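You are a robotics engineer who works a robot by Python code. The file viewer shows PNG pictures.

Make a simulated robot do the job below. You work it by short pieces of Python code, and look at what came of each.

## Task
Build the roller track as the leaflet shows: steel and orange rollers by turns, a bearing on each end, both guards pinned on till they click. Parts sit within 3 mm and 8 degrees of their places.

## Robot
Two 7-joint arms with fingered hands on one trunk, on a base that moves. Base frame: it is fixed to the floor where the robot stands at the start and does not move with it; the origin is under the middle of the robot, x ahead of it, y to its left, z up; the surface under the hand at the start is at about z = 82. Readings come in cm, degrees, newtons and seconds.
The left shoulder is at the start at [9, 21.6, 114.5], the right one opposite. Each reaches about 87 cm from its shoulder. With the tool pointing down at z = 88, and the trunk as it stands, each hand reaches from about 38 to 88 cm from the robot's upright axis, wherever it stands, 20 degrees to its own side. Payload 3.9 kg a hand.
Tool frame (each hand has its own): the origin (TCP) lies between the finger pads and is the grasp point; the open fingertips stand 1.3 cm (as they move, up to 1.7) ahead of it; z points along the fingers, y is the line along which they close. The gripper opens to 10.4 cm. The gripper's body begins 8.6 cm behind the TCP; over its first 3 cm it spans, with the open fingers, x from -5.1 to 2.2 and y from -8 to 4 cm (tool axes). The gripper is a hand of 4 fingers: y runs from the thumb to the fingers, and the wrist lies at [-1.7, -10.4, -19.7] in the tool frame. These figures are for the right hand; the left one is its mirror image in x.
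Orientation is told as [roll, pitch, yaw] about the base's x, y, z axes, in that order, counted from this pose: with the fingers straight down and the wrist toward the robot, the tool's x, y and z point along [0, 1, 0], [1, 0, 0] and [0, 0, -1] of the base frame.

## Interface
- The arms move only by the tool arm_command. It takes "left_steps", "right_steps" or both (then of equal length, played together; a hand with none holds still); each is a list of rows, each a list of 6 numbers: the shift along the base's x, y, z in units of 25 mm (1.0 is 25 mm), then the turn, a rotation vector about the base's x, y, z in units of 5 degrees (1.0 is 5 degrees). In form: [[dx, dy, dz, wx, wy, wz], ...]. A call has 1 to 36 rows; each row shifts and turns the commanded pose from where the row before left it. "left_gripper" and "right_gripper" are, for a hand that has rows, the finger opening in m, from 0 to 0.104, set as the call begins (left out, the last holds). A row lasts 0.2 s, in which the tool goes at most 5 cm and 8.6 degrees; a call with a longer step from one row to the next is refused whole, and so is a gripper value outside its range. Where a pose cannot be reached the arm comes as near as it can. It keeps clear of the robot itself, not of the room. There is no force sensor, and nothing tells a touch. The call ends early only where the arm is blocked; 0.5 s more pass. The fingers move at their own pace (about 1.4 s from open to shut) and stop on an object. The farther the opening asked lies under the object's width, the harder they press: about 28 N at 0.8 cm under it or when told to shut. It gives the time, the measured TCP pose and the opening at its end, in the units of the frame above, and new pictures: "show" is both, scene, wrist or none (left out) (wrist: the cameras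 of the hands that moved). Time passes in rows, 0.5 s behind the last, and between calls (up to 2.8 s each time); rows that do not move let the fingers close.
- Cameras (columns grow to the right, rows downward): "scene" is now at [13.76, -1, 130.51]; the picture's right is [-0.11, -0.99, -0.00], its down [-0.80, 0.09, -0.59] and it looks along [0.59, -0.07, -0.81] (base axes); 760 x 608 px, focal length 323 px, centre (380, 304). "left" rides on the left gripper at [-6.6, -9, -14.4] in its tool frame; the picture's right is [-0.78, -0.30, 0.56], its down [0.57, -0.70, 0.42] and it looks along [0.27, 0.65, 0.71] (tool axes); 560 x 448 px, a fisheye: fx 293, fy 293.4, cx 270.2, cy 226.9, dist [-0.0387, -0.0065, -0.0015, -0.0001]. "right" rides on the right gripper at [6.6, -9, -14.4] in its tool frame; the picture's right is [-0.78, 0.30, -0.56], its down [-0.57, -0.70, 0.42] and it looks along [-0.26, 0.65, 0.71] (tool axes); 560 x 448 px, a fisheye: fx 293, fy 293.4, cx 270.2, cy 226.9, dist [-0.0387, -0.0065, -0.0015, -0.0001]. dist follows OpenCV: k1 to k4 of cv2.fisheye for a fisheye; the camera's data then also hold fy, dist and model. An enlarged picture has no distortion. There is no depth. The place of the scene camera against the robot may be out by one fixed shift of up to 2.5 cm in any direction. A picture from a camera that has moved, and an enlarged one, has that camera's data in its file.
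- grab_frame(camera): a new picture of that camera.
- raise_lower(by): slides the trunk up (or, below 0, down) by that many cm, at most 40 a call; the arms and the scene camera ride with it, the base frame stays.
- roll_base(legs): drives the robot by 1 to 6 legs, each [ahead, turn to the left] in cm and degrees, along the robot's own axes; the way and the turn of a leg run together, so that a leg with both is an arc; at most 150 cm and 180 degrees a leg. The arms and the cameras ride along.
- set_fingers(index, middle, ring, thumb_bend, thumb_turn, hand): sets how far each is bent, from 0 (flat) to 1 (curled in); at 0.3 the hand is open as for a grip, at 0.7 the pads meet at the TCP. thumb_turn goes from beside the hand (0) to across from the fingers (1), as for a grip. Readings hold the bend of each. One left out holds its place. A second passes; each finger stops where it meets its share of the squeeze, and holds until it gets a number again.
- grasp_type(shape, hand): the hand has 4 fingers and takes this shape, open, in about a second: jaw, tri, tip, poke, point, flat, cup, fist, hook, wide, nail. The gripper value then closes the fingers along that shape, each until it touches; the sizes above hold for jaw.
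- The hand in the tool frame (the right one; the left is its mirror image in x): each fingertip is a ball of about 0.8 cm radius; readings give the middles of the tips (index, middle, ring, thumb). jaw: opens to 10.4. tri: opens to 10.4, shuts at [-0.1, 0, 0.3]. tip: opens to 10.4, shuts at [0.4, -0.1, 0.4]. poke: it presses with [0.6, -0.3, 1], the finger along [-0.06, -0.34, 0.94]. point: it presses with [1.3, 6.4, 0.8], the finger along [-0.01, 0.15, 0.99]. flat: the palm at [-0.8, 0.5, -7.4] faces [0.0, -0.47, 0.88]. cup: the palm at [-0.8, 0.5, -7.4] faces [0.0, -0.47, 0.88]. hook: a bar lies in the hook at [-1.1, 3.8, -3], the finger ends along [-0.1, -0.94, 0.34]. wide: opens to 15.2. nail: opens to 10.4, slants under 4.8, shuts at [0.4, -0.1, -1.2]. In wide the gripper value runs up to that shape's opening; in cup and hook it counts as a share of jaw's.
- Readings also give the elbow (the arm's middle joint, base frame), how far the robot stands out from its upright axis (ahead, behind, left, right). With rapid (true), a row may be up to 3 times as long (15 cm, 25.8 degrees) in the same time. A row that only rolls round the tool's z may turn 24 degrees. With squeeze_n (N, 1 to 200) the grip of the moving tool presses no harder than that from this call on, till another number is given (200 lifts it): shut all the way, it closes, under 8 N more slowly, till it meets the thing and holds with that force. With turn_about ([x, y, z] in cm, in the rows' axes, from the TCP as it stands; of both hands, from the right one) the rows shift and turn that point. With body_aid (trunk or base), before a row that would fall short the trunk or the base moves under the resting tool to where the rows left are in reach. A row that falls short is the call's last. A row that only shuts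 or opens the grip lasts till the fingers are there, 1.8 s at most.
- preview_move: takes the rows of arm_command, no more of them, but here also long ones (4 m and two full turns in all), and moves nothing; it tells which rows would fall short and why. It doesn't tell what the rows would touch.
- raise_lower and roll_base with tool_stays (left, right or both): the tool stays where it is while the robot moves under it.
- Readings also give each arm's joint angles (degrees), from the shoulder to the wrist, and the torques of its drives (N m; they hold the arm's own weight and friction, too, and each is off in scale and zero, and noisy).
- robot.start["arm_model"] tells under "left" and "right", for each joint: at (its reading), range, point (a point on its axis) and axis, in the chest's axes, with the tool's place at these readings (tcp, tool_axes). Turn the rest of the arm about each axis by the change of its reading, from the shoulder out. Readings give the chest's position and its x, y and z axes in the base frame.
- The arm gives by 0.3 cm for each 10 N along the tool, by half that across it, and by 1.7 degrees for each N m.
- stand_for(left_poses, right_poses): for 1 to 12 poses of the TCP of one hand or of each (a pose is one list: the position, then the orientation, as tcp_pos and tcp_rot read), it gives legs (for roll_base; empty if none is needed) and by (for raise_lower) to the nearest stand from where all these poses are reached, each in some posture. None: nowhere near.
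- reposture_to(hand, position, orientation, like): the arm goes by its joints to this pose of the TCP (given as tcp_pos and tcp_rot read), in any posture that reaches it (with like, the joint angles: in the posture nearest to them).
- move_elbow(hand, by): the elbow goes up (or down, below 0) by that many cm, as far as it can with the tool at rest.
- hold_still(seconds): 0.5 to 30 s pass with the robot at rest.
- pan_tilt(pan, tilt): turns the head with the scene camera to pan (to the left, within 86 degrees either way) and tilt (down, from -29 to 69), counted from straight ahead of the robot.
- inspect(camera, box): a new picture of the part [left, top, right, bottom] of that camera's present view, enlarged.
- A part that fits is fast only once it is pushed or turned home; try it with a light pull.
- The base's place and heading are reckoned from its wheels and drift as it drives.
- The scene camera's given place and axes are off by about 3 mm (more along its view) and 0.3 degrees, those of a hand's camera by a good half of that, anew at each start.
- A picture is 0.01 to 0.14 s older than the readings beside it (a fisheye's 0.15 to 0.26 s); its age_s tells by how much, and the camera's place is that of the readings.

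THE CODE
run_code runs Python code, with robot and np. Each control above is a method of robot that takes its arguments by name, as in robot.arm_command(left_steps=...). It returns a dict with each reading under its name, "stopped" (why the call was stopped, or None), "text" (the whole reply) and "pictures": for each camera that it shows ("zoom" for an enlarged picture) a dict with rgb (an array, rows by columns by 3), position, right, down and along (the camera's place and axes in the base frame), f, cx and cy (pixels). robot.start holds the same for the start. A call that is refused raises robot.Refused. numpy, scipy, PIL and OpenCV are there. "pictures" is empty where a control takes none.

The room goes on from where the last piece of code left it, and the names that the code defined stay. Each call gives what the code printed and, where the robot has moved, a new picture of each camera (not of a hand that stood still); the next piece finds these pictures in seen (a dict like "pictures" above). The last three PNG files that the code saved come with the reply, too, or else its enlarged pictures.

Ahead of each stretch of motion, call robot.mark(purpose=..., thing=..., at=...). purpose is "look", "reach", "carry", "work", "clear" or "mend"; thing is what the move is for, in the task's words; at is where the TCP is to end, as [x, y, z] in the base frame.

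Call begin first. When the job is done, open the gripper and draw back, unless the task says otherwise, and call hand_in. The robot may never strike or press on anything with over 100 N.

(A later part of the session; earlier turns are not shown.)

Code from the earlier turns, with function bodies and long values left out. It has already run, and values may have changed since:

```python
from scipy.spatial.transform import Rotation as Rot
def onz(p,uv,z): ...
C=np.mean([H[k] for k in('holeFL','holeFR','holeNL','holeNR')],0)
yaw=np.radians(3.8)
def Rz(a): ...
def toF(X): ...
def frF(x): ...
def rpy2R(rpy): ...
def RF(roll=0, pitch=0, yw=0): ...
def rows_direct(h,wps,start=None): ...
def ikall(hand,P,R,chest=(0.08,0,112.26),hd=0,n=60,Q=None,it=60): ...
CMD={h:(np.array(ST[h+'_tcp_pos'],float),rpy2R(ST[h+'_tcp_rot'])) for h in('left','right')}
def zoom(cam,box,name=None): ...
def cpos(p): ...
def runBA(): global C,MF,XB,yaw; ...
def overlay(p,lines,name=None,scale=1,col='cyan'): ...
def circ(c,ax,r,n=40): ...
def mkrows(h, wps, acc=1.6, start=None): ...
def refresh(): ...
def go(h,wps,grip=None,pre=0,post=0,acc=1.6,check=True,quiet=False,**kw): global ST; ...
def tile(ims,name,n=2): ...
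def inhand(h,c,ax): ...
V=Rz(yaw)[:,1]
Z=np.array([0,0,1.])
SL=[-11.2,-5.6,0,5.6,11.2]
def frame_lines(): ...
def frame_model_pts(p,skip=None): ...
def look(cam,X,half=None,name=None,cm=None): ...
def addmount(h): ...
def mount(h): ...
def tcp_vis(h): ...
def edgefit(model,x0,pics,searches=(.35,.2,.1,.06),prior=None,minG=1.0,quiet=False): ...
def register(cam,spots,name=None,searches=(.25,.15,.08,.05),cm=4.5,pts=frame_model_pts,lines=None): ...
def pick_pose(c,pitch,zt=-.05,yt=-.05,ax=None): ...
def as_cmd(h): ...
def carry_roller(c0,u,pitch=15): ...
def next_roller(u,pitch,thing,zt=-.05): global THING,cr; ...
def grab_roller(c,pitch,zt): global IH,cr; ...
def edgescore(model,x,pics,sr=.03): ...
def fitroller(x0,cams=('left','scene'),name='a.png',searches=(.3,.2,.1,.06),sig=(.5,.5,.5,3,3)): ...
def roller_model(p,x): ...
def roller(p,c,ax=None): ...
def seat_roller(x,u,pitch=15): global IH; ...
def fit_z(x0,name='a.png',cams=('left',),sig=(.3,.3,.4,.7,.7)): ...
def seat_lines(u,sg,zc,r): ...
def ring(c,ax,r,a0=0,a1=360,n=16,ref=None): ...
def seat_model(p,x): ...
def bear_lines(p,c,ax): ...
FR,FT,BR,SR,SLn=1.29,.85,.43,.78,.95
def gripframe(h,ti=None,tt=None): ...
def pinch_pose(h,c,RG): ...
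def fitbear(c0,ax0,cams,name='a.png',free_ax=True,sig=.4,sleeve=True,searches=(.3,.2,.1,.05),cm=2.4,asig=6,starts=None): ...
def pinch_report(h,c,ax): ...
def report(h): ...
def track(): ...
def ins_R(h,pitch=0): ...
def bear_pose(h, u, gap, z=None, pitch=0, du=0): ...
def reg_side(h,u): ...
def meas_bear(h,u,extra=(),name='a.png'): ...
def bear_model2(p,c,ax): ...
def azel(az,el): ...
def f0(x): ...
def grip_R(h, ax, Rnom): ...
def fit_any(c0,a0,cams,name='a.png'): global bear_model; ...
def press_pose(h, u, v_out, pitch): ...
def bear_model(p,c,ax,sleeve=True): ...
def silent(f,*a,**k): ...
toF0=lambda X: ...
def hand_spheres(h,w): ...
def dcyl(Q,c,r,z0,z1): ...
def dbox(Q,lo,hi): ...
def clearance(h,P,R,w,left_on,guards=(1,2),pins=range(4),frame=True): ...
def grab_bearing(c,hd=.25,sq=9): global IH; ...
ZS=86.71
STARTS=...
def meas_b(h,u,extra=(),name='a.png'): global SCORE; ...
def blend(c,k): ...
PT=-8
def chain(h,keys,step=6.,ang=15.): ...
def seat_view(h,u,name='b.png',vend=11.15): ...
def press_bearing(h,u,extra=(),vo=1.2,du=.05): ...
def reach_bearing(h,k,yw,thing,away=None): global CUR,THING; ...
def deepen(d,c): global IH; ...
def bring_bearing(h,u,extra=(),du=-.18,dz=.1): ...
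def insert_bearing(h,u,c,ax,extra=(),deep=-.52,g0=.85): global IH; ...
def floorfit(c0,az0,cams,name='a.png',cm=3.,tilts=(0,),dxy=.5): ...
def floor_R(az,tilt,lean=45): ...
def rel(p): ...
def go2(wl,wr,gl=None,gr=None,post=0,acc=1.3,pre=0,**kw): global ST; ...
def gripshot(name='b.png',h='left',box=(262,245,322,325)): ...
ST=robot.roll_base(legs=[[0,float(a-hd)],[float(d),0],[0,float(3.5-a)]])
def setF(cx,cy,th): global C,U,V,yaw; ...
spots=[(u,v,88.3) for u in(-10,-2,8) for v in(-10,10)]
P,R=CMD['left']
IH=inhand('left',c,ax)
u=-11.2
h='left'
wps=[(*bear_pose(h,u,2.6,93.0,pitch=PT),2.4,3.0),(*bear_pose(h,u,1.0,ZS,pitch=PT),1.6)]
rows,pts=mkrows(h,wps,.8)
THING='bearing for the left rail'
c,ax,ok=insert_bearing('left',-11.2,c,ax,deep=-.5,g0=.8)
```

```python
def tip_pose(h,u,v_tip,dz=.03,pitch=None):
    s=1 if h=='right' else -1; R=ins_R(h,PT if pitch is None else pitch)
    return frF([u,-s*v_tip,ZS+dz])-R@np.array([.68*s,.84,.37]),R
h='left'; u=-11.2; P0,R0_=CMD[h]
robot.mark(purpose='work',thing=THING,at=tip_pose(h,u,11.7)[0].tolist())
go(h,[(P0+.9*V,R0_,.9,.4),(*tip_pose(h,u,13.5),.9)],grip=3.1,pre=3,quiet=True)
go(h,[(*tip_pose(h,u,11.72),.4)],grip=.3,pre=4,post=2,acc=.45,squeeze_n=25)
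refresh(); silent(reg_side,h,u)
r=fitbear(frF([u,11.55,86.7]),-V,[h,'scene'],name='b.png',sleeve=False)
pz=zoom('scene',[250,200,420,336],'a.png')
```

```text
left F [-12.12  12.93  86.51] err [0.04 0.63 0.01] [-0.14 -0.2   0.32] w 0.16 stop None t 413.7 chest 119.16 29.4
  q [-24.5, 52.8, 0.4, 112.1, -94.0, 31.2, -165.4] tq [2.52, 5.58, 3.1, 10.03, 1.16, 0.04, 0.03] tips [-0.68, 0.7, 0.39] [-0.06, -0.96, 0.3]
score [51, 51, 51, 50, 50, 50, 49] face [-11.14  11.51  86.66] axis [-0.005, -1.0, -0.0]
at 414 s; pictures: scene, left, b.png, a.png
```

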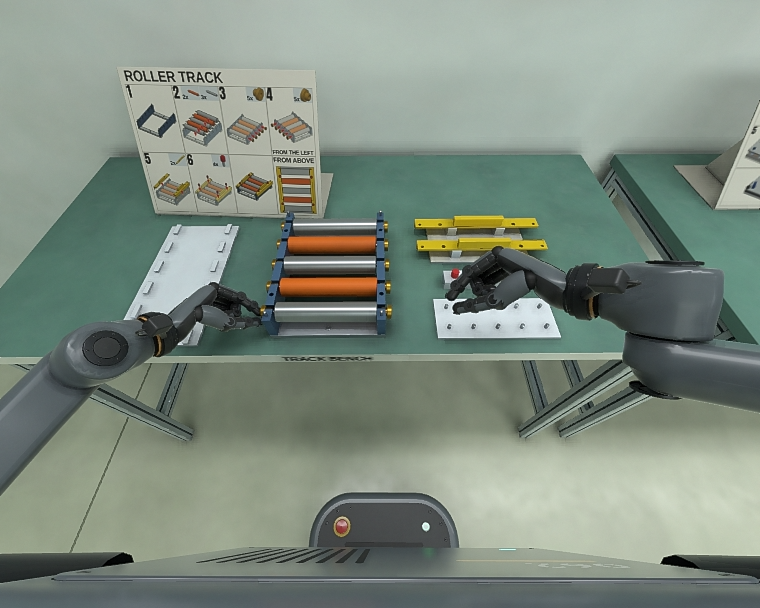

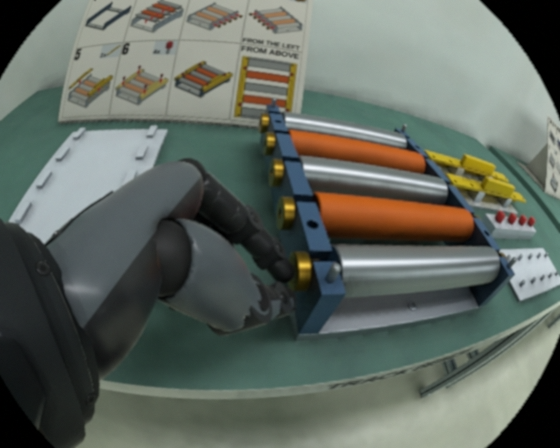

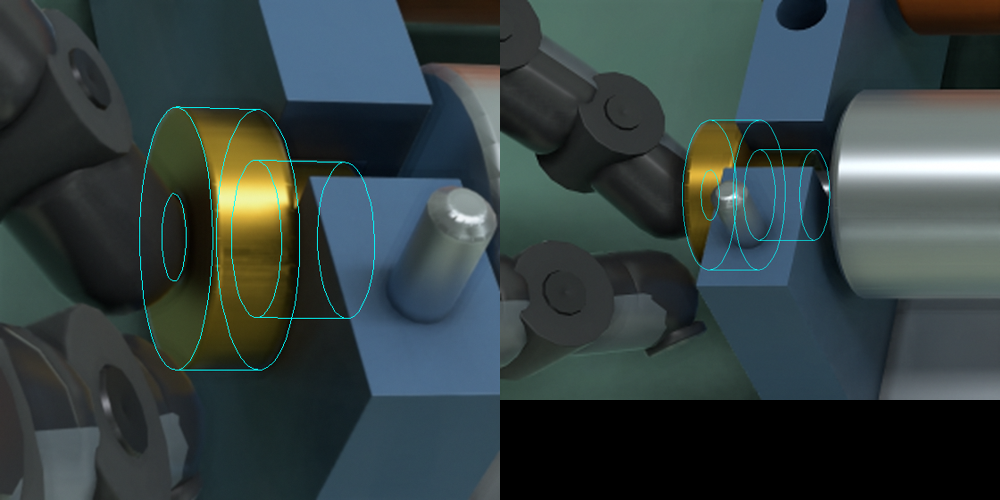

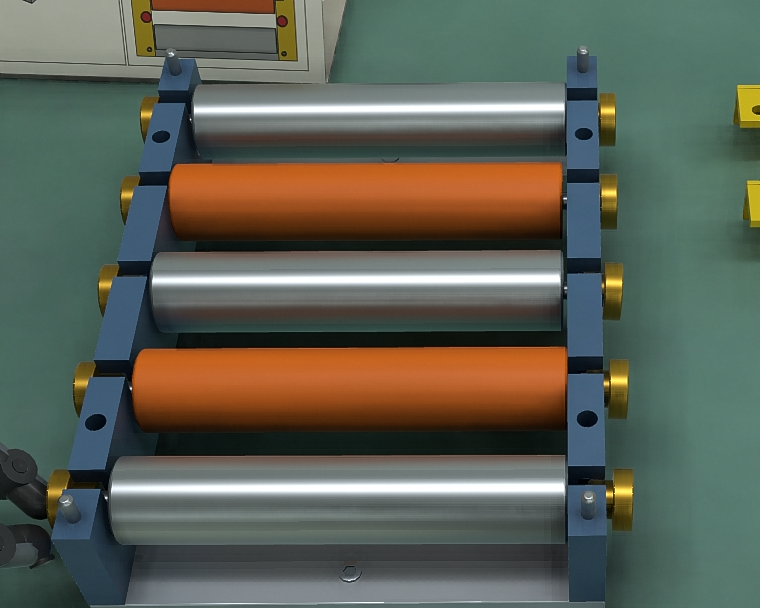

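```python
def status(name='a.png',both=True):
    silent(register,'scene',spots); ims=[]
    for u in SL[::-1]:
        p=look('scene',frF([u,-10.3,86.9]),cm=1.9)
        L=[circ(frF([u,-11.52,ZS]),V,FR),(circ(frF([u,-9.0,ZS]),V,1.8),'red')]
        ims.append((lambda i:i.resize((380,380*i.height//i.width)))(overlay(p,L)))
    for u in SL[::-1]:
        p=look('scene',frF([u,10.3,86.9]),cm=1.9)
        L=[circ(frF([u,11.52,ZS]),V,FR),(circ(frF([u,9.0,ZS]),V,1.8),'red')]
        ims.append((lambda i:i.resize((380,380*i.height//i.width)))(overlay(p,L)))
    tile(ims,name,5)
status()
wr=[(*tip_pose('right',-11.2,14.5,dz=3),3.6,3),(*tip_pose('right',-11.2,13.0),1.6,.5),(*tip_pose('right',-11.2,11.95),.4)]
rows,pts=mkrows('right',wr,1.2); print(len(rows),[clearance('right',P,R,.3,[],)[:2] for P,R in pts])
print(robot.preview_move(right_steps=[[float(x) for x in r] for r in rows])['text'])
```

```text
11 [(12.35, 'frame'), (10.79, 'frame'), (8.38, 'frame'), (5.41, 'frame'), (3.38, 'frame'), (2.5, 'frame'), (1.8, 'frame'), (1.29, 'frame'), (0.99, 'frame'), (0.63, 'frame'), (0.29, 'frame')]
every row is in reach
right fingertips at the last pose, as now bent (base frame): [[41.6, -19.7, 86.8], [39.9, -24.4, 89.0], [39.3, -26.3, 88.2], [39.7, -20.1, 86.4]]
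at 414 s; pictures: scene, a.png
```

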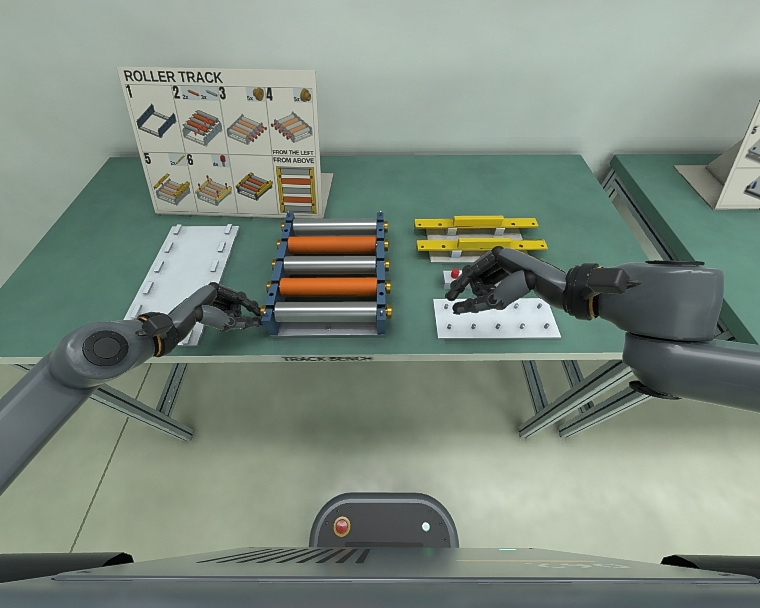

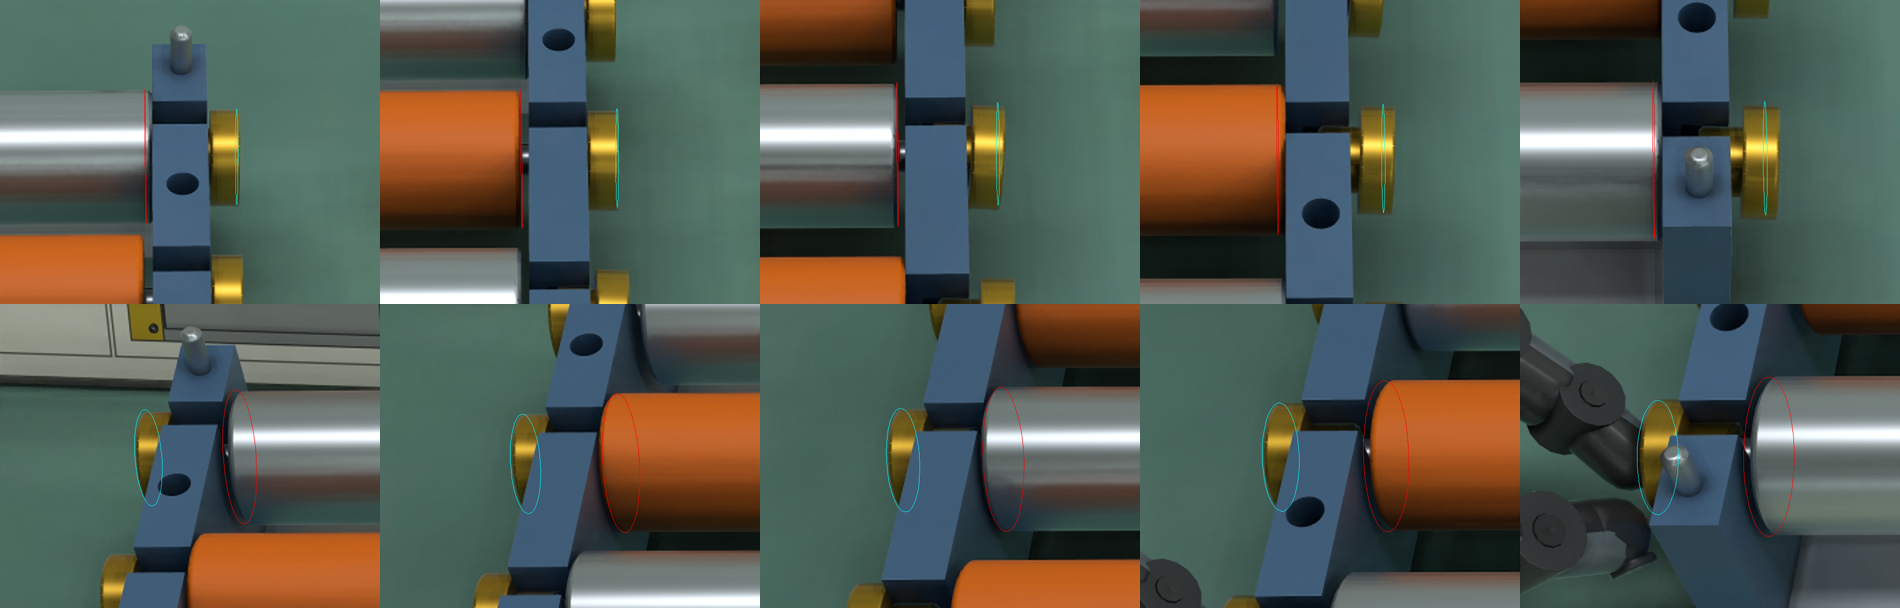

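```python
robot.mark(purpose='mend',thing='bearings on the right rail',at=tip_pose('right',-11.2,11.95)[0].tolist())
go2([(*tip_pose('left',-11.2,12.0),.3)],wr,post=2,acc=1.2)
refresh(); silent(reg_side,'right',-11.2)
r=fitbear(frF([-11.2,-11.55,86.7]),V,['right','scene'],name='b.png',sleeve=False)
```

```text
left F [-12.17  12.92  86.55] err [-0.01  0.35  0.05] [-0.17 -0.    0.02] w 0.37 stop None t 416.8 chest 119.34 29.4
  q [-24.7, 52.6, 0.4, 111.8, -93.3, 31.4, -166.4] tq [3.43, 6.14, 4.59, 8.8, 1.1, -0.43, 0.11] tips [-0.68, 0.81, 0.36] [-0.06, -0.96, 0.3]
right F [-12.23 -12.7   86.57] err [-0.07 -0.18  0.07] [-0.22  0.07 -0.17] w 0.13 stop None t 416.8 chest 119.34 29.4
  q [10.1, 53.7, -57.5, 127.8, -8.5, -41.0, 114.5] tq [10.13, 1.83, 4.23, 8.83, -1.78, 1.52, 0.05] tips [0.67, 0.67, 0.37] [-0.06, -1.07, 0.32]
score [68, 67, 67, 67, 67, 67, 67] face [-11.26 -11.53  86.67] axis [0.007, 1.0, -0.028]
at 417 s; pictures: scene, right, b.png
```

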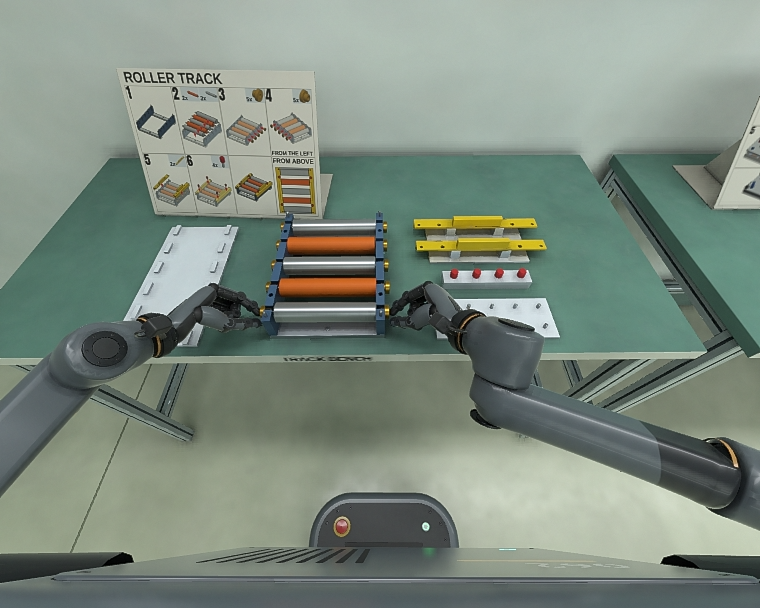

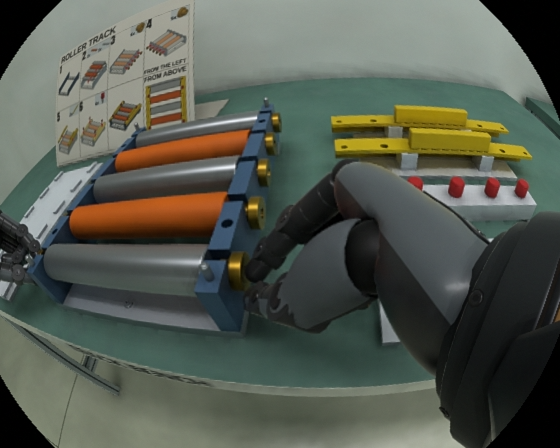

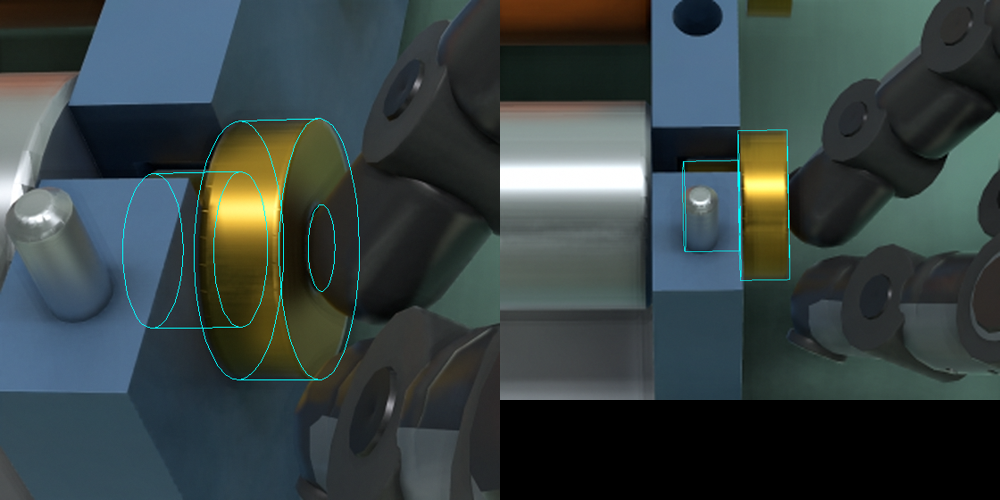

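```python
def pair(u0,u,vl=12.05,vr=11.92):
    W={h:[(*tip_pose(h,u0,13.2),1.0,.6),(*tip_pose(h,u+.1,13.2),2.2,.6),(*tip_pose(h,u+.1,v),.45)] for h,v in(('left',vl),('right',vr))}
    print(min(clearance('right',P,R,.3,[],frame=False)[0] for P,R in mkrows('right',W['right'],1.0)[1]))
    robot.mark(purpose='mend',thing='bearings on the right rail',at=W['right'][-1][0].tolist())
    go2(W['left'],W['right'],post=2,acc=1.0)
    refresh(); silent(reg_side,'right',u)
    return fitbear(frF([u,-11.55,86.7]),V,['right','scene'],name='b.png',sleeve=False)
r=pair(-11.2,-5.6)
```

```text
2.78
left F [-6.3  13.14 86.4 ] err [ 0.15  0.52 -0.1 ] [ 0.14 -0.05  0.32] w 0.12 stop None t 419.2 chest 119.3 29.4
  q [-11.8, 52.6, -4.8, 102.8, -94.6, 33.4, -163.6] tq [5.36, 5.72, 3.86, 11.19, 1.53, -0.04, 0.11] tips [-0.57, 0.71, 0.38] [-0.06, -0.96, 0.3]
right F [ -6.34 -12.9   86.5 ] err [ 0.12 -0.41 -0.  ] [-0.34 -0.01 -0.37] w 0.35 stop None t 419.2 chest 119.3 29.4
  q [19.3, 52.0, -58.1, 119.8, -0.5, -38.7, 113.4] tq [13.68, -0.14, 4.09, 9.64, -1.49, 2.45, 0.03] tips [0.58, 0.95, 0.42] [-0.06, -1.07, 0.32]
score [79, 78, 78, 78, 78, 78, 77] face [ -5.64 -11.54  86.69] axis [0.008, 1.0, -0.022]
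at 419 s; pictures: scene, right, left, b.png
```

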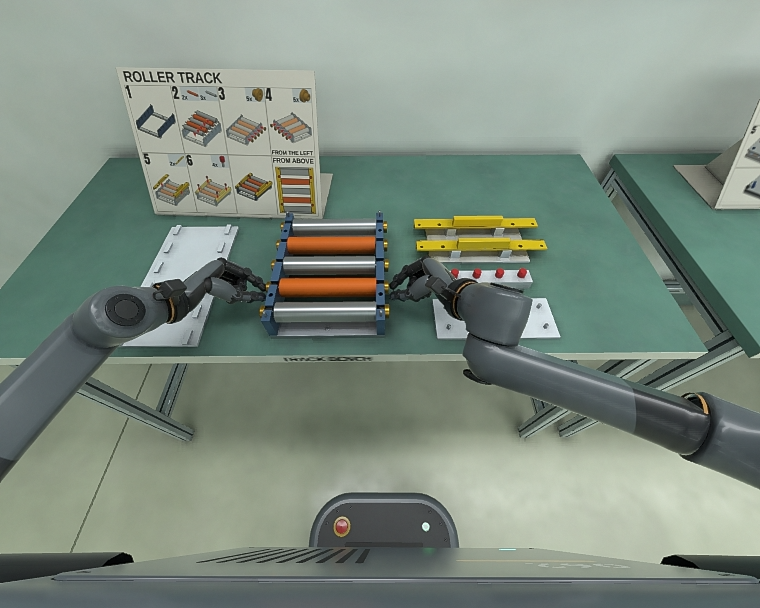

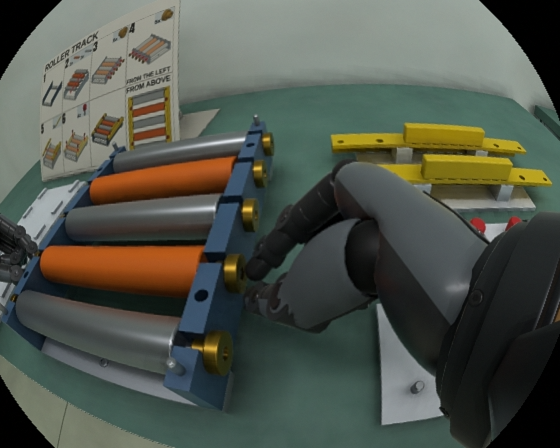

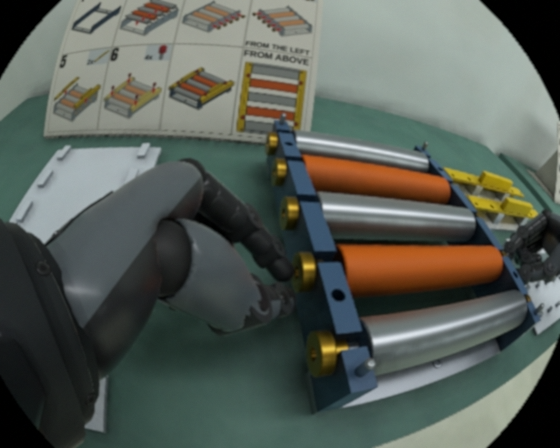

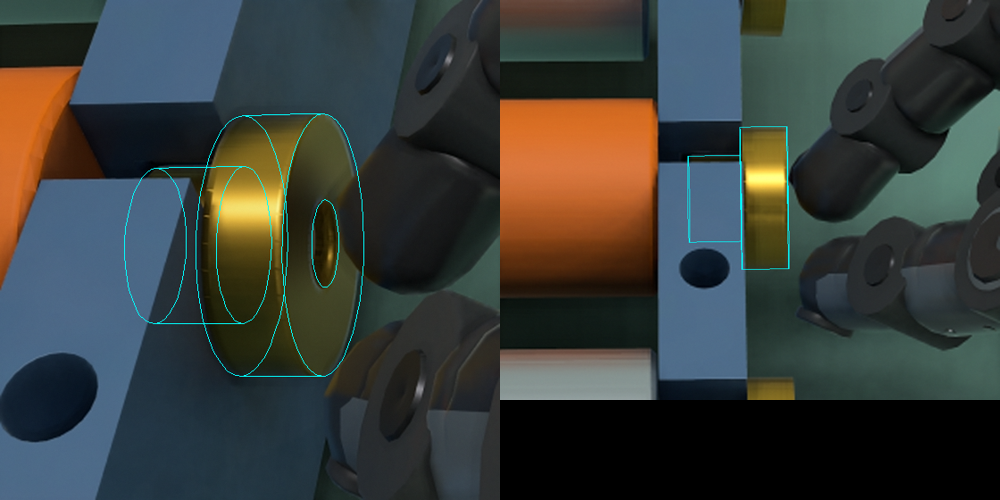

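```python
r=pair(-5.6,0,vl=12.28,vr=12.08); status()
```

```text
2.78
left F [-0.79 13.11 86.53] err [0.07 0.26 0.03] [-0.04 -0.18  0.12] w 0.12 stop None t 421.7 chest 119.33 29.4
  q [-0.1, 50.4, -9.3, 92.4, -94.1, 35.7, -165.0] tq [6.91, 7.09, 5.66, 8.75, 1.34, -0.31, 0.06] tips [-0.72, 0.85, 0.37] [-0.06, -0.96, 0.3]
right F [ -0.93 -12.98  86.65] err [-0.07 -0.33  0.15] [-0.24 -0.03 -0.27] w 0.07 stop None t 421.7 chest 119.33 29.4
  q [27.4, 49.2, -58.8, 110.6, 7.3, -35.2, 110.5] tq [15.15, 1.09, 5.33, 8.21, -1.42, 1.94, 0.03] tips [0.73, 0.77, 0.42] [-0.06, -1.07, 0.32]
score [81, 81, 81, 81, 81, 81, 81] face [ -0.08 -11.53  86.72] axis [0.008, 1.0, -0.013]
at 422 s; pictures: scene, right, left, b.png, a.png
```

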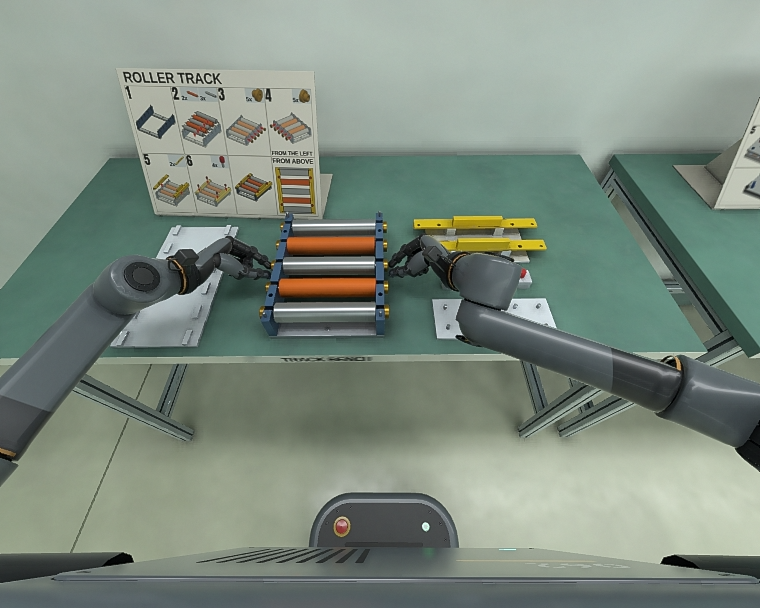

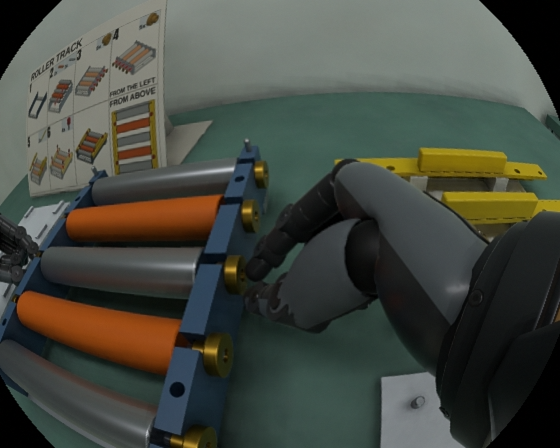

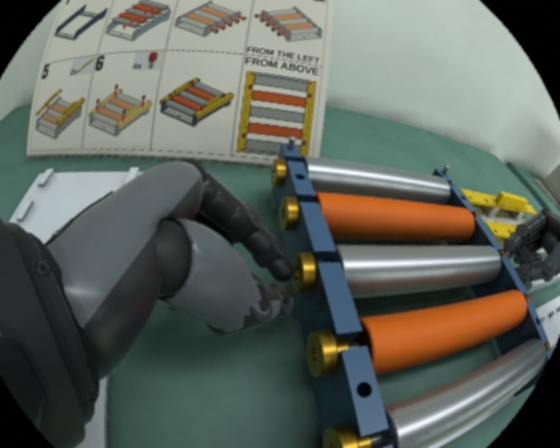

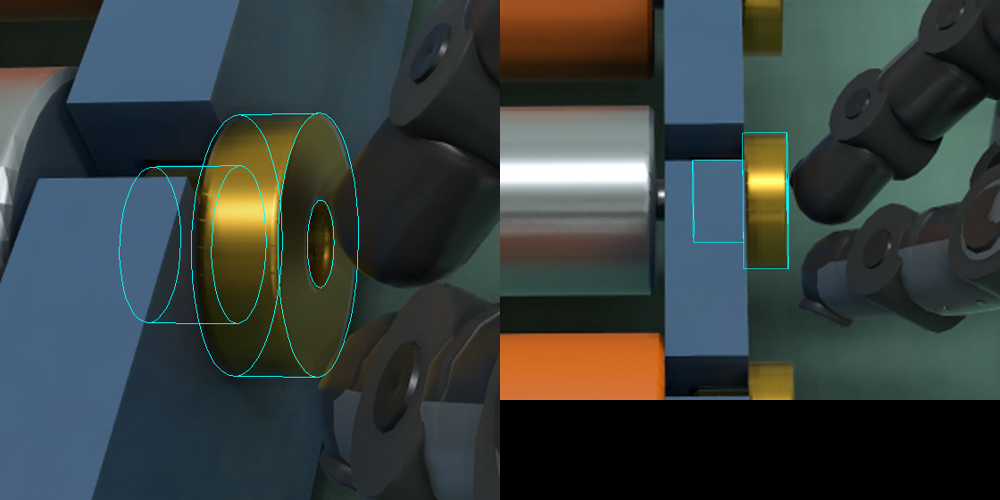

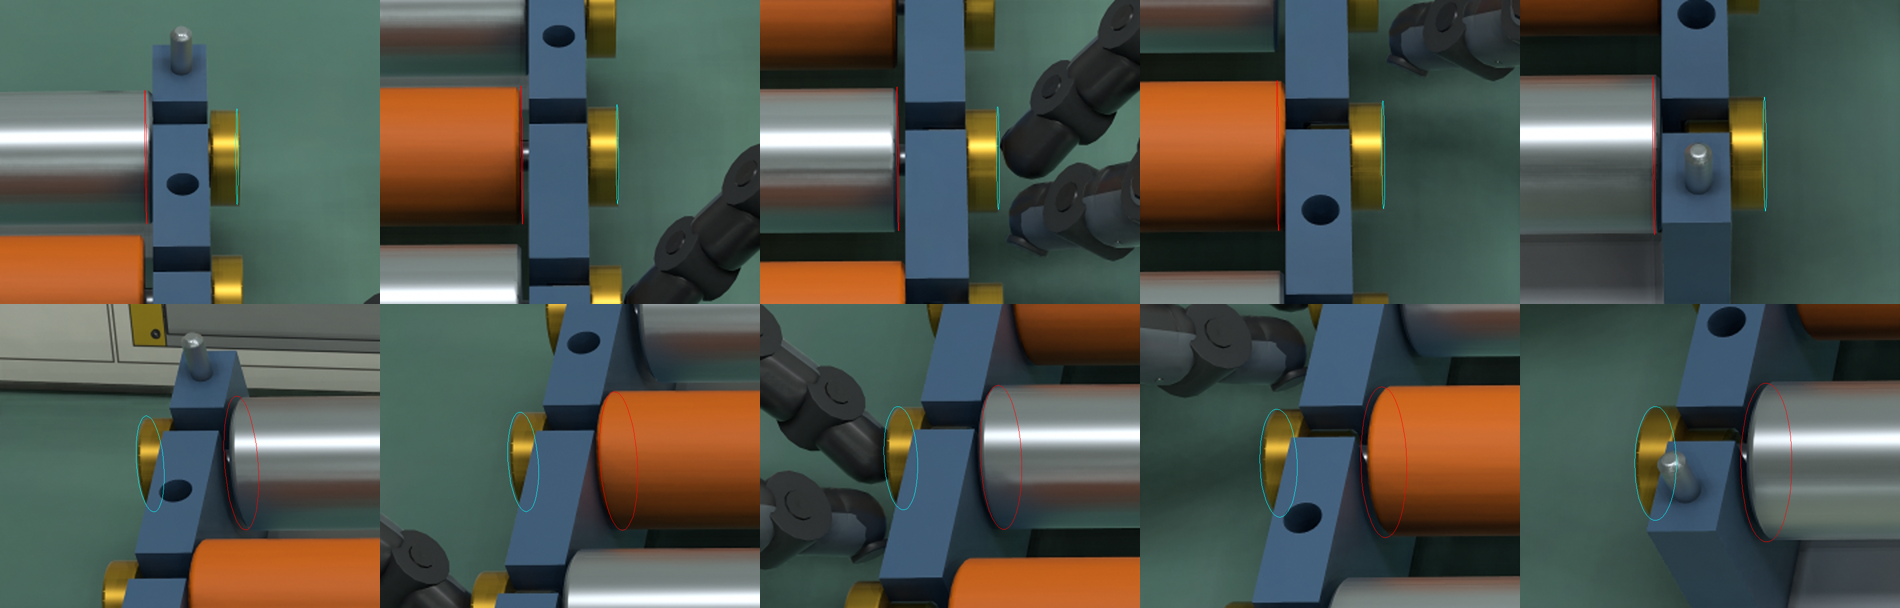

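```python
for cam in('scene','left','right'): silent(register,cam,spots)
print({k:np.round(v,2) for k,v in MF.items() if k[0]=='g'})
pa=look('scene',frF([10,-24,85.2]),cm=6.5,name='a.png')
pb=look('right',frF([13,-23,85.2]),cm=6.5,name='b.png')
pc=look('left',frF([12,-20,85.2]),cm=6,name='c.png')
```

```text
{'g1a': array([  6.5, -19. ,  85.2]), 'g1b': array([  6.5, -23.6,  85.2]), 'g1c': array([  6.5 , -40.41,  85.2 ]), 'g1d': array([  6.51, -45.01,  85.2 ]), 'g2a': array([ 13.5, -19. ,  85.2]), 'g2b': array([ 13.5, -23.6,  85.2]), 'g2c': array([ 13.5 , -40.41,  85.2 ]), 'g2d': array([ 13.51, -45.01,  85.2 ])}
at 422 s; pictures: a.png, b.png, c.png
```

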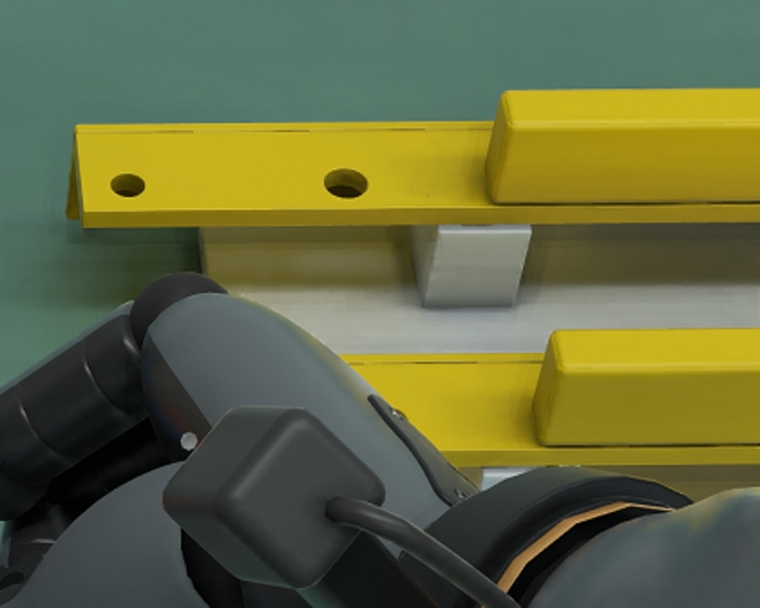

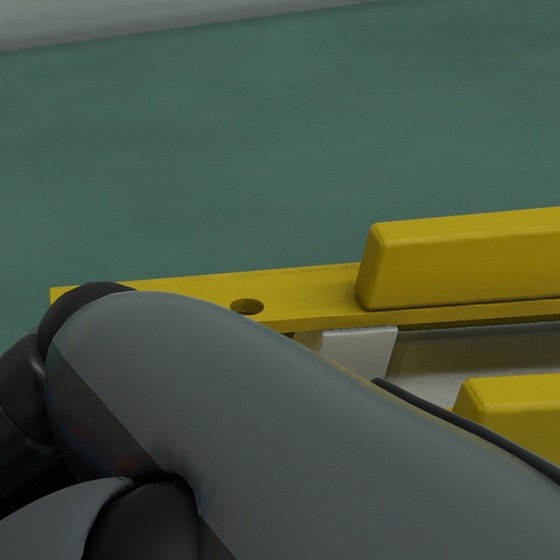

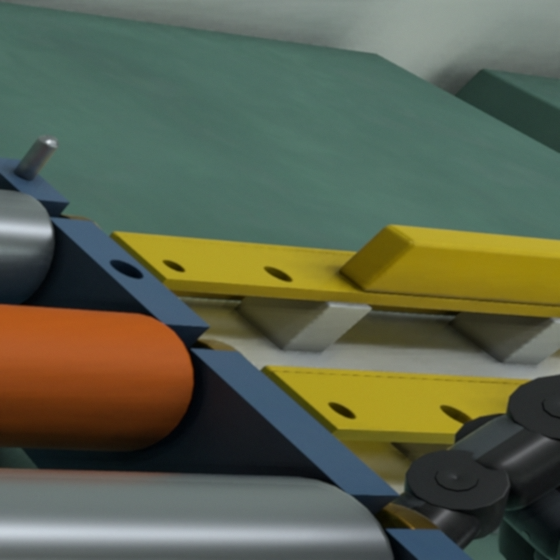

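```python
def T2(*obs):
    A=np.zeros((3,3));b=np.zeros(3)
    for p,uv in obs:
        o=cpos(p); d=onz(p,uv,0)-o; d/=np.linalg.norm(d); M=np.eye(3)-np.outer(d,d); A+=M;b+=M@o
    return np.linalg.solve(A,b)
def onu(p,uv,u):
    o=toF(cpos(p)); d=toF(onz(p,uv,0))-o; return o+d*(u-o[0])/d[0]
def onv(p,uv,v):
    o=toF(cpos(p)); d=toF(onz(p,uv,0))-o; return o+d*(v-o[1])/d[1]
print('pin hole',toF(T2((pa,(346,183)),(pb,(247,306.5)),(pc,(278,273.5)))),'stud hole',toF(T2((pa,(127.5,185)),(pc,(174,266)))))
zt=85.2
for n,uv in(('far-left',(76,124.5)),('near-left',(83,212)),('lip seam',(160,132)),('hole L',(110,185)),('hole R',(145,185)),('pin L',(324,183)),('pin R',(368,183)),('handle base near-left',(494,204))): print(n,toF(onz(pa,uv,zt)))
un=toF(onz(pa,(83,212),zt))[0]; uf=toF(onz(pa,(76,124.5),zt))[0]
print('plate bottom',onu(pa,(84,228),un),'lip bottom',onu(pa,(67,218),uf-.1),onv(pa,(67,218),-18))
uh=toF(onz(pa,(494,204),zt))[0]
print('handle top near edge',onu(pa,(600,119),uh),onu(pb,(450,236),uh)); zh=onu(pa,(600,119),uh)[2]
print('handle top far edge',toF(onz(pa,(600,89.5),zh)),toF(onz(pb,(450,216.5),zh)),'left end',toF(onz(pa,(503,100),zh)))
print('corner 3cam',toF(T2((pa,(509,119)),(pb,(381,241)),(pc,(409,244)))),toF(T2((pa,(504,91)),(pb,(371,224)),(pc,(388,225)))))
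```

```text
pin hole [ 13.53 -23.61  85.19] stud hole [ 13.5  -18.99  85.2 ]
far-left [ 15.42 -18.04  85.2 ]
near-left [ 12.69 -18.    85.2 ]
lip seam [ 15.16 -19.81  85.2 ]
hole L [ 13.51 -18.62  85.2 ]
hole R [ 13.5  -19.36  85.2 ]
pin L [ 13.52 -23.14  85.2 ]
pin R [ 13.51 -24.07  85.2 ]
handle base near-left [ 12.83 -26.63  85.2 ]
plate bottom [ 12.69 -18.05  84.76] lip bottom [ 15.32 -18.04  82.67] [ 15.01 -18.    82.94]
handle top near edge [ 12.83 -28.39  87.45] [ 12.83 -28.19  87.35]
handle top far edge [ 13.73 -28.53  87.45] [ 13.65 -28.43  87.45] left end [ 13.43 -26.49  87.45]
corner 3cam [ 12.94 -26.59  87.28] [ 13.83 -26.58  87.33]
at 422 s; pictures: none, as the robot has not moved
```

```python
GD=dict(b0=-.8,b1=1.9,bl=1.65,t=.42,lip=2.5,hb0=-.7,hb1=.45,hl=5.5,hz=2.2)
def guard_pts(Rg,Pg,parts=('holes','plate','handle')):
    # guard axes: x toward the lip, y along its length, z up; origin between the holes on the plate's top
    X=[];T=[]; g=GD
    for a,r in((-13,.37),(-8.4,.465),(8.4,.465),(13,.37)):
        for t in np.linspace(0,2*np.pi,12,endpoint=False): X.append([r*np.cos(t),a+r*np.sin(t),0]); T.append([-np.sin(t),np.cos(t),0])
    for a in(-13.5,-12,-10.5,-9,-7.5,7.5,9,10.5,12,13.5):
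        for b in(g['b0'],g['b1']): X.append([b,a,0]); T.append([0,1,0])
    for a in(-14,14):
        for b in(-.4,.2,.8,1.4): X.append([b,a,0]); T.append([1,0,0])
    return [Pg+Rg@np.array(x) for x in X],[Rg@np.array(t) for t in T]
def guard_lines(Rg,Pg):
    g=GD; W=lambda L:[Pg+Rg@np.array(x,float) for x in L]
    out=[W([[g['b0'],-14,0],[g['b1'],-14,0],[g['b1'],14,0],[g['b0'],14,0],[g['b0'],-14,0]]),
         (W([[g['b1'],-14,0],[g['b1'],-14,-g['lip']],[g['b1'],14,-g['lip']],[g['b1'],14,0]]),'magenta'),
         (W([[g['hb0'],-g['hl'],g['hz']],[g['hb1'],-g['hl'],g['hz']],[g['hb1'],g['hl'],g['hz']],[g['hb0'],g['hl'],g['hz']],[g['hb0'],-g['hl'],g['hz']]]),'blue')]
    for a,r in((-13,.37),(-8.4,.465),(8.4,.465),(13,.37)): out.append(circ(Pg+Rg@np.array([0,a,0]),Rg[:,2],r))
    return out
GP={1:frF([6.5,-32.0,85.2]),2:frF([13.5,-32.0,85.2])}
TG=np.array([-.12,0,1.62])   # TCP in the guard's axes
PgL=GP[1]+Rz(yaw)@TG+.1*V
Pl,Rl_=CMD['left']; Pr,Rr_=CMD['right']
PARK=frF([12,-52,97])
wl=[(Pl+1.5*V+.3*Z,Rl_,1.2,.8),(Pl+2.2*V+8*Z,Rl_,3,4),(PgL+7*Z,RF(0,0,0),4.4)]
wr=[(Pr-1.5*V+.3*Z,Rr_,1.2,.8),(Pr-2.2*V+8*Z,Rr_,3,4),(PARK,RF(0,0,0),4.4)]
def prev2(kl,kr,step=6,ang=12):
    a=rows_direct('left',chain('left',kl,step,ang)); b=rows_direct('right',chain('right',kr,step,ang)); n=max(len(a),len(b))
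    f=lambda r:[[float(x) for x in q] for q in r]+[[0.]*6]*(n-len(r))
    print(n,robot.preview_move(left_steps=f(a),right_steps=f(b))['text'])
Pplace=frF([0,-10,88.72])+Rz(yaw-np.pi/2)@TG
prev2([w[:2] for w in wl]+[(PgL,RF()),(PgL+8*Z,RF()),(Pplace+5*Z,RF(0,0,-90)),(Pplace,RF(0,0,-90))],[w[:2] for w in wr])
```

```text
24 left hand would fall short: row 20, 21, 22, 23, 24 (row 20: joint 7 at its end (1 is at the shoulder); short by 1.9 cm and 8.0 degrees; another posture of the arm reaches the last pose; with body_aid the robot looks for a place from which the rows are in reach)
left fingertips at the last pose, as now bent (base frame): [[52.0, -17.7, 89.8], [53.7, -16.4, 94.8], [55.6, -16.0, 95.6], [52.6, -15.9, 89.9]]
right fingertips at the last pose, as now bent (base frame): [[68.2, -57.3, 96.7], [67.3, -59.2, 101.7], [67.0, -61.1, 102.5], [66.5, -58.2, 96.8]]
at 422 s; pictures: scene
```

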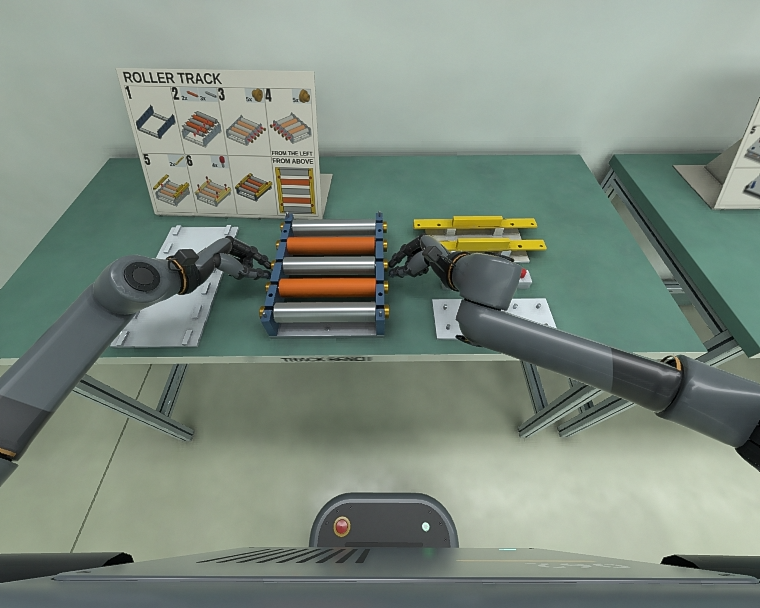

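```python
CH=np.array(ST['chest position']); HDG=ST['robot x, y, heading'][2]
def fam(h,P,R,n=120):
    Q,mg,pts=ikall(h,P,R,chest=CH,hd=HDG,n=n); out=[]
    for i in np.argsort(-mg):
        if all(np.abs(Q[i]-o[1]).max()>35 for o in out): out.append((mg[i],Q[i],toF(pts[i][3])))
    for m_,q,e in out[:6]: print('   ',round(m_),q.round(0).tolist(),'elbow',e.round(0).tolist())
for n_,P,R in(('pick',PgL,RF()),('mid',frF([3,-20,95]),RF(0,0,-45)),('place',Pplace,RF(0,0,-90))):
    print(n_); fam('left',P,R)
print(ST['left_joint angles'],ST['left joints allow a turn about the tool\'s z of'] if 'left joints allow a turn about the tool\'s z of' in ST else '')
```

```text
pick
    16 [88.0, -7.0, -100.0, 46.0, 61.0, -58.0, 88.0] elbow [-23.0, -2.0, 116.0]
    12 [87.0, -11.0, -74.0, 20.0, -127.0, 58.0, -121.0] elbow [-25.0, -4.0, 116.0]
    10 [95.0, -13.0, -114.0, 17.0, -84.0, 51.0, -120.0] elbow [-25.0, -5.0, 117.0]
    8 [71.0, -15.0, -63.0, 37.0, 23.0, -67.0, 72.0] elbow [-26.0, -4.0, 109.0]
mid
    51 [65.0, 30.0, -64.0, 93.0, 53.0, -61.0, 31.0] elbow [-22.0, 18.0, 111.0]
    44 [98.0, 37.0, -103.0, 95.0, 71.0, -33.0, 50.0] elbow [-20.0, 17.0, 127.0]
    8 [130.0, 15.0, -139.0, 92.0, 130.0, -2.0, 29.0] elbow [-26.0, 3.0, 138.0]
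    8 [120.0, 25.0, -139.0, 82.0, -7.0, 10.0, 151.0] elbow [-23.0, 9.0, 135.0]
    6 [89.0, 36.0, -88.0, 73.0, -90.0, 41.0, -166.0] elbow [-20.0, 17.0, 123.0]
    5 [125.0, 22.0, -142.0, 93.0, 52.0, 1.0, 98.0] elbow [-24.0, 7.0, 137.0]
place
    59 [74.0, 46.0, -85.0, 71.0, -53.0, 51.0, 113.0] elbow [-22.0, 24.0, 117.0]
    53 [72.0, 47.0, -74.0, 91.0, 107.0, -52.0, -40.0] elbow [-23.0, 25.0, 117.0]
    45 [54.0, 35.0, -47.0, 68.0, -87.0, 70.0, 120.0] elbow [-25.0, 22.0, 108.0]
    37 [47.0, 30.0, -38.0, 90.0, 77.0, -78.0, -40.0] elbow [-26.0, 21.0, 104.0]
    5 [118.0, 24.0, -142.0, 74.0, -154.0, -41.0, -97.0] elbow [-22.0, 9.0, 134.0]
[-0.1, 50.4, -9.3, 92.4, -94.1, 35.7, -165.0] [0.0, -350.0]
at 422 s; pictures: none, as the robot has not moved
```

```python
print(toF(CH))
for n_,P,R in(('pick1',PgL,RF()),('mid',frF([3,-20,95]),RF(0,0,-45)),('placeR',Pplace,RF(0,0,-90))):
    print(n_); fam('right',P,R)
kl=[(Pl+1.5*V+.3*Z,Rl_),(Pl+8*V+6*Z,Rl_)]
kr=[w[:2] for w in wr[:2]]+[(PgL+7*Z,RF()),(PgL,RF()),(PgL+8*Z,RF()),(Pplace+5*Z,RF(0,0,-90)),(Pplace,RF(0,0,-90))]
prev2(kl,kr,5,7.5)
```

```text
[-57.8  -10.21 119.33]
pick1
    46 [82.0, 64.0, -98.0, 85.0, -112.0, 38.0, -126.0] elbow [-28.0, -52.0, 123.0]
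    45 [30.0, 42.0, -36.0, 99.0, 27.0, -69.0, 44.0] elbow [-35.0, -49.0, 102.0]
    42 [56.0, 64.0, -75.0, 102.0, 40.0, -52.0, 69.0] elbow [-31.0, -54.0, 115.0]
    36 [84.0, 65.0, -111.0, 103.0, 41.0, -38.0, 87.0] elbow [-28.0, -52.0, 124.0]
    36 [56.0, 62.0, -63.0, 86.0, -124.0, 51.0, -136.0] elbow [-30.0, -54.0, 115.0]
    0 [112.0, -23.0, 142.0, 84.0, -63.0, -40.0, -59.0] elbow [-26.0, -14.0, 123.0]
mid
    39 [105.0, 41.0, -108.0, 83.0, -102.0, 75.0, -70.0] elbow [-22.0, -39.0, 131.0]
    36 [103.0, 44.0, -110.0, 105.0, 70.0, -79.0, 130.0] elbow [-23.0, -41.0, 130.0]
    13 [70.0, 42.0, -73.0, 102.0, 45.0, -102.0, 116.0] elbow [-23.0, -44.0, 115.0]
    9 [33.0, -11.0, -3.0, 99.0, 141.0, 106.0, -139.0] elbow [-33.0, -25.0, 97.0]
    8 [35.0, -8.0, -20.0, 87.0, -30.0, -107.0, 63.0] elbow [-33.0, -26.0, 97.0]
placeR
    20 [102.0, 8.0, -116.0, 45.0, -75.0, 95.0, -41.0] elbow [-21.0, -24.0, 124.0]
    14 [111.0, 5.0, -121.0, 68.0, 117.0, -86.0, 158.0] elbow [-23.0, -21.0, 128.0]
27 every row is in reach
left fingertips at the last pose, as now bent (base frame): [[50.6, 13.2, 92.7], [48.2, 17.6, 94.8], [47.5, 19.3, 94.0], [48.7, 13.3, 92.2]]
right fingertips at the last pose, as now bent (base frame): [[53.3, -17.8, 90.0], [51.5, -16.8, 95.0], [49.5, -16.5, 95.8], [52.5, -16.0, 90.1]]
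at 422 s; pictures: scene
```

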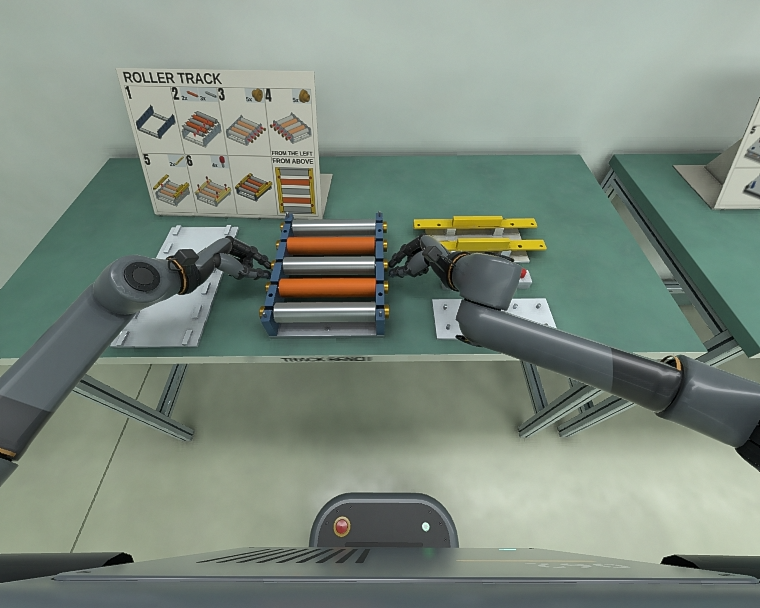

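```python
robot.mark(purpose='reach',thing='guard for the right rail',at=PgL.tolist())
go2([(Pl+1.5*V+.3*Z,Rl_,1.2,1.2),(Pl+8*V+6*Z,Rl_,3)],[(Pr-1.5*V+.3*Z,Rr_,1.2,.8),(Pr-2.4*V+7*Z,Rr_,3,4),(PgL+4.5*Z,RF(),4.0)],gl=2.5,gr=4.0,acc=1.3)
ST=robot.grasp_type(shape='tri',hand='right'); print(ST['right_fingertips'])
refresh(); addmount('right')
```

```text
left F [-0.83 20.82 92.53] err [ 0.03 -0.03  0.03] [ 0.02  0.03 -0.08] w 2.27 stop None t 424.5 chest 119.44 29.4
  q [-2.3, 56.6, 0.5, 90.3, -82.6, 44.3, -171.7] tq [6.35, 10.38, 7.31, 4.57, 0.99, -0.52, 0.01] tips [-0.84, 1.93, 0.36] [0.02, -2.12, 0.35]
right F [  6.58 -31.93  91.51] err [ 0.2  -0.03  0.19] [-0.1  -0.1   0.18] w 3.78 stop None t 424.5 chest 119.44 29.4
  q [59.2, 67.3, -72.5, 106.4, 45.3, -55.3, 66.2] tq [18.51, 6.13, 7.62, 1.74, -1.86, 0.5, 0.02] tips [0.87, 2.62, 0.39] [0.01, -2.98, 0.36]
[[1.19, 5.74, 0.31], [-1.11, 5.27, 0.39], [-3.07, -0.73, -5.3], [-0.01, -6.1, 0.11]]
at 425 s; pictures: scene, right, left
```

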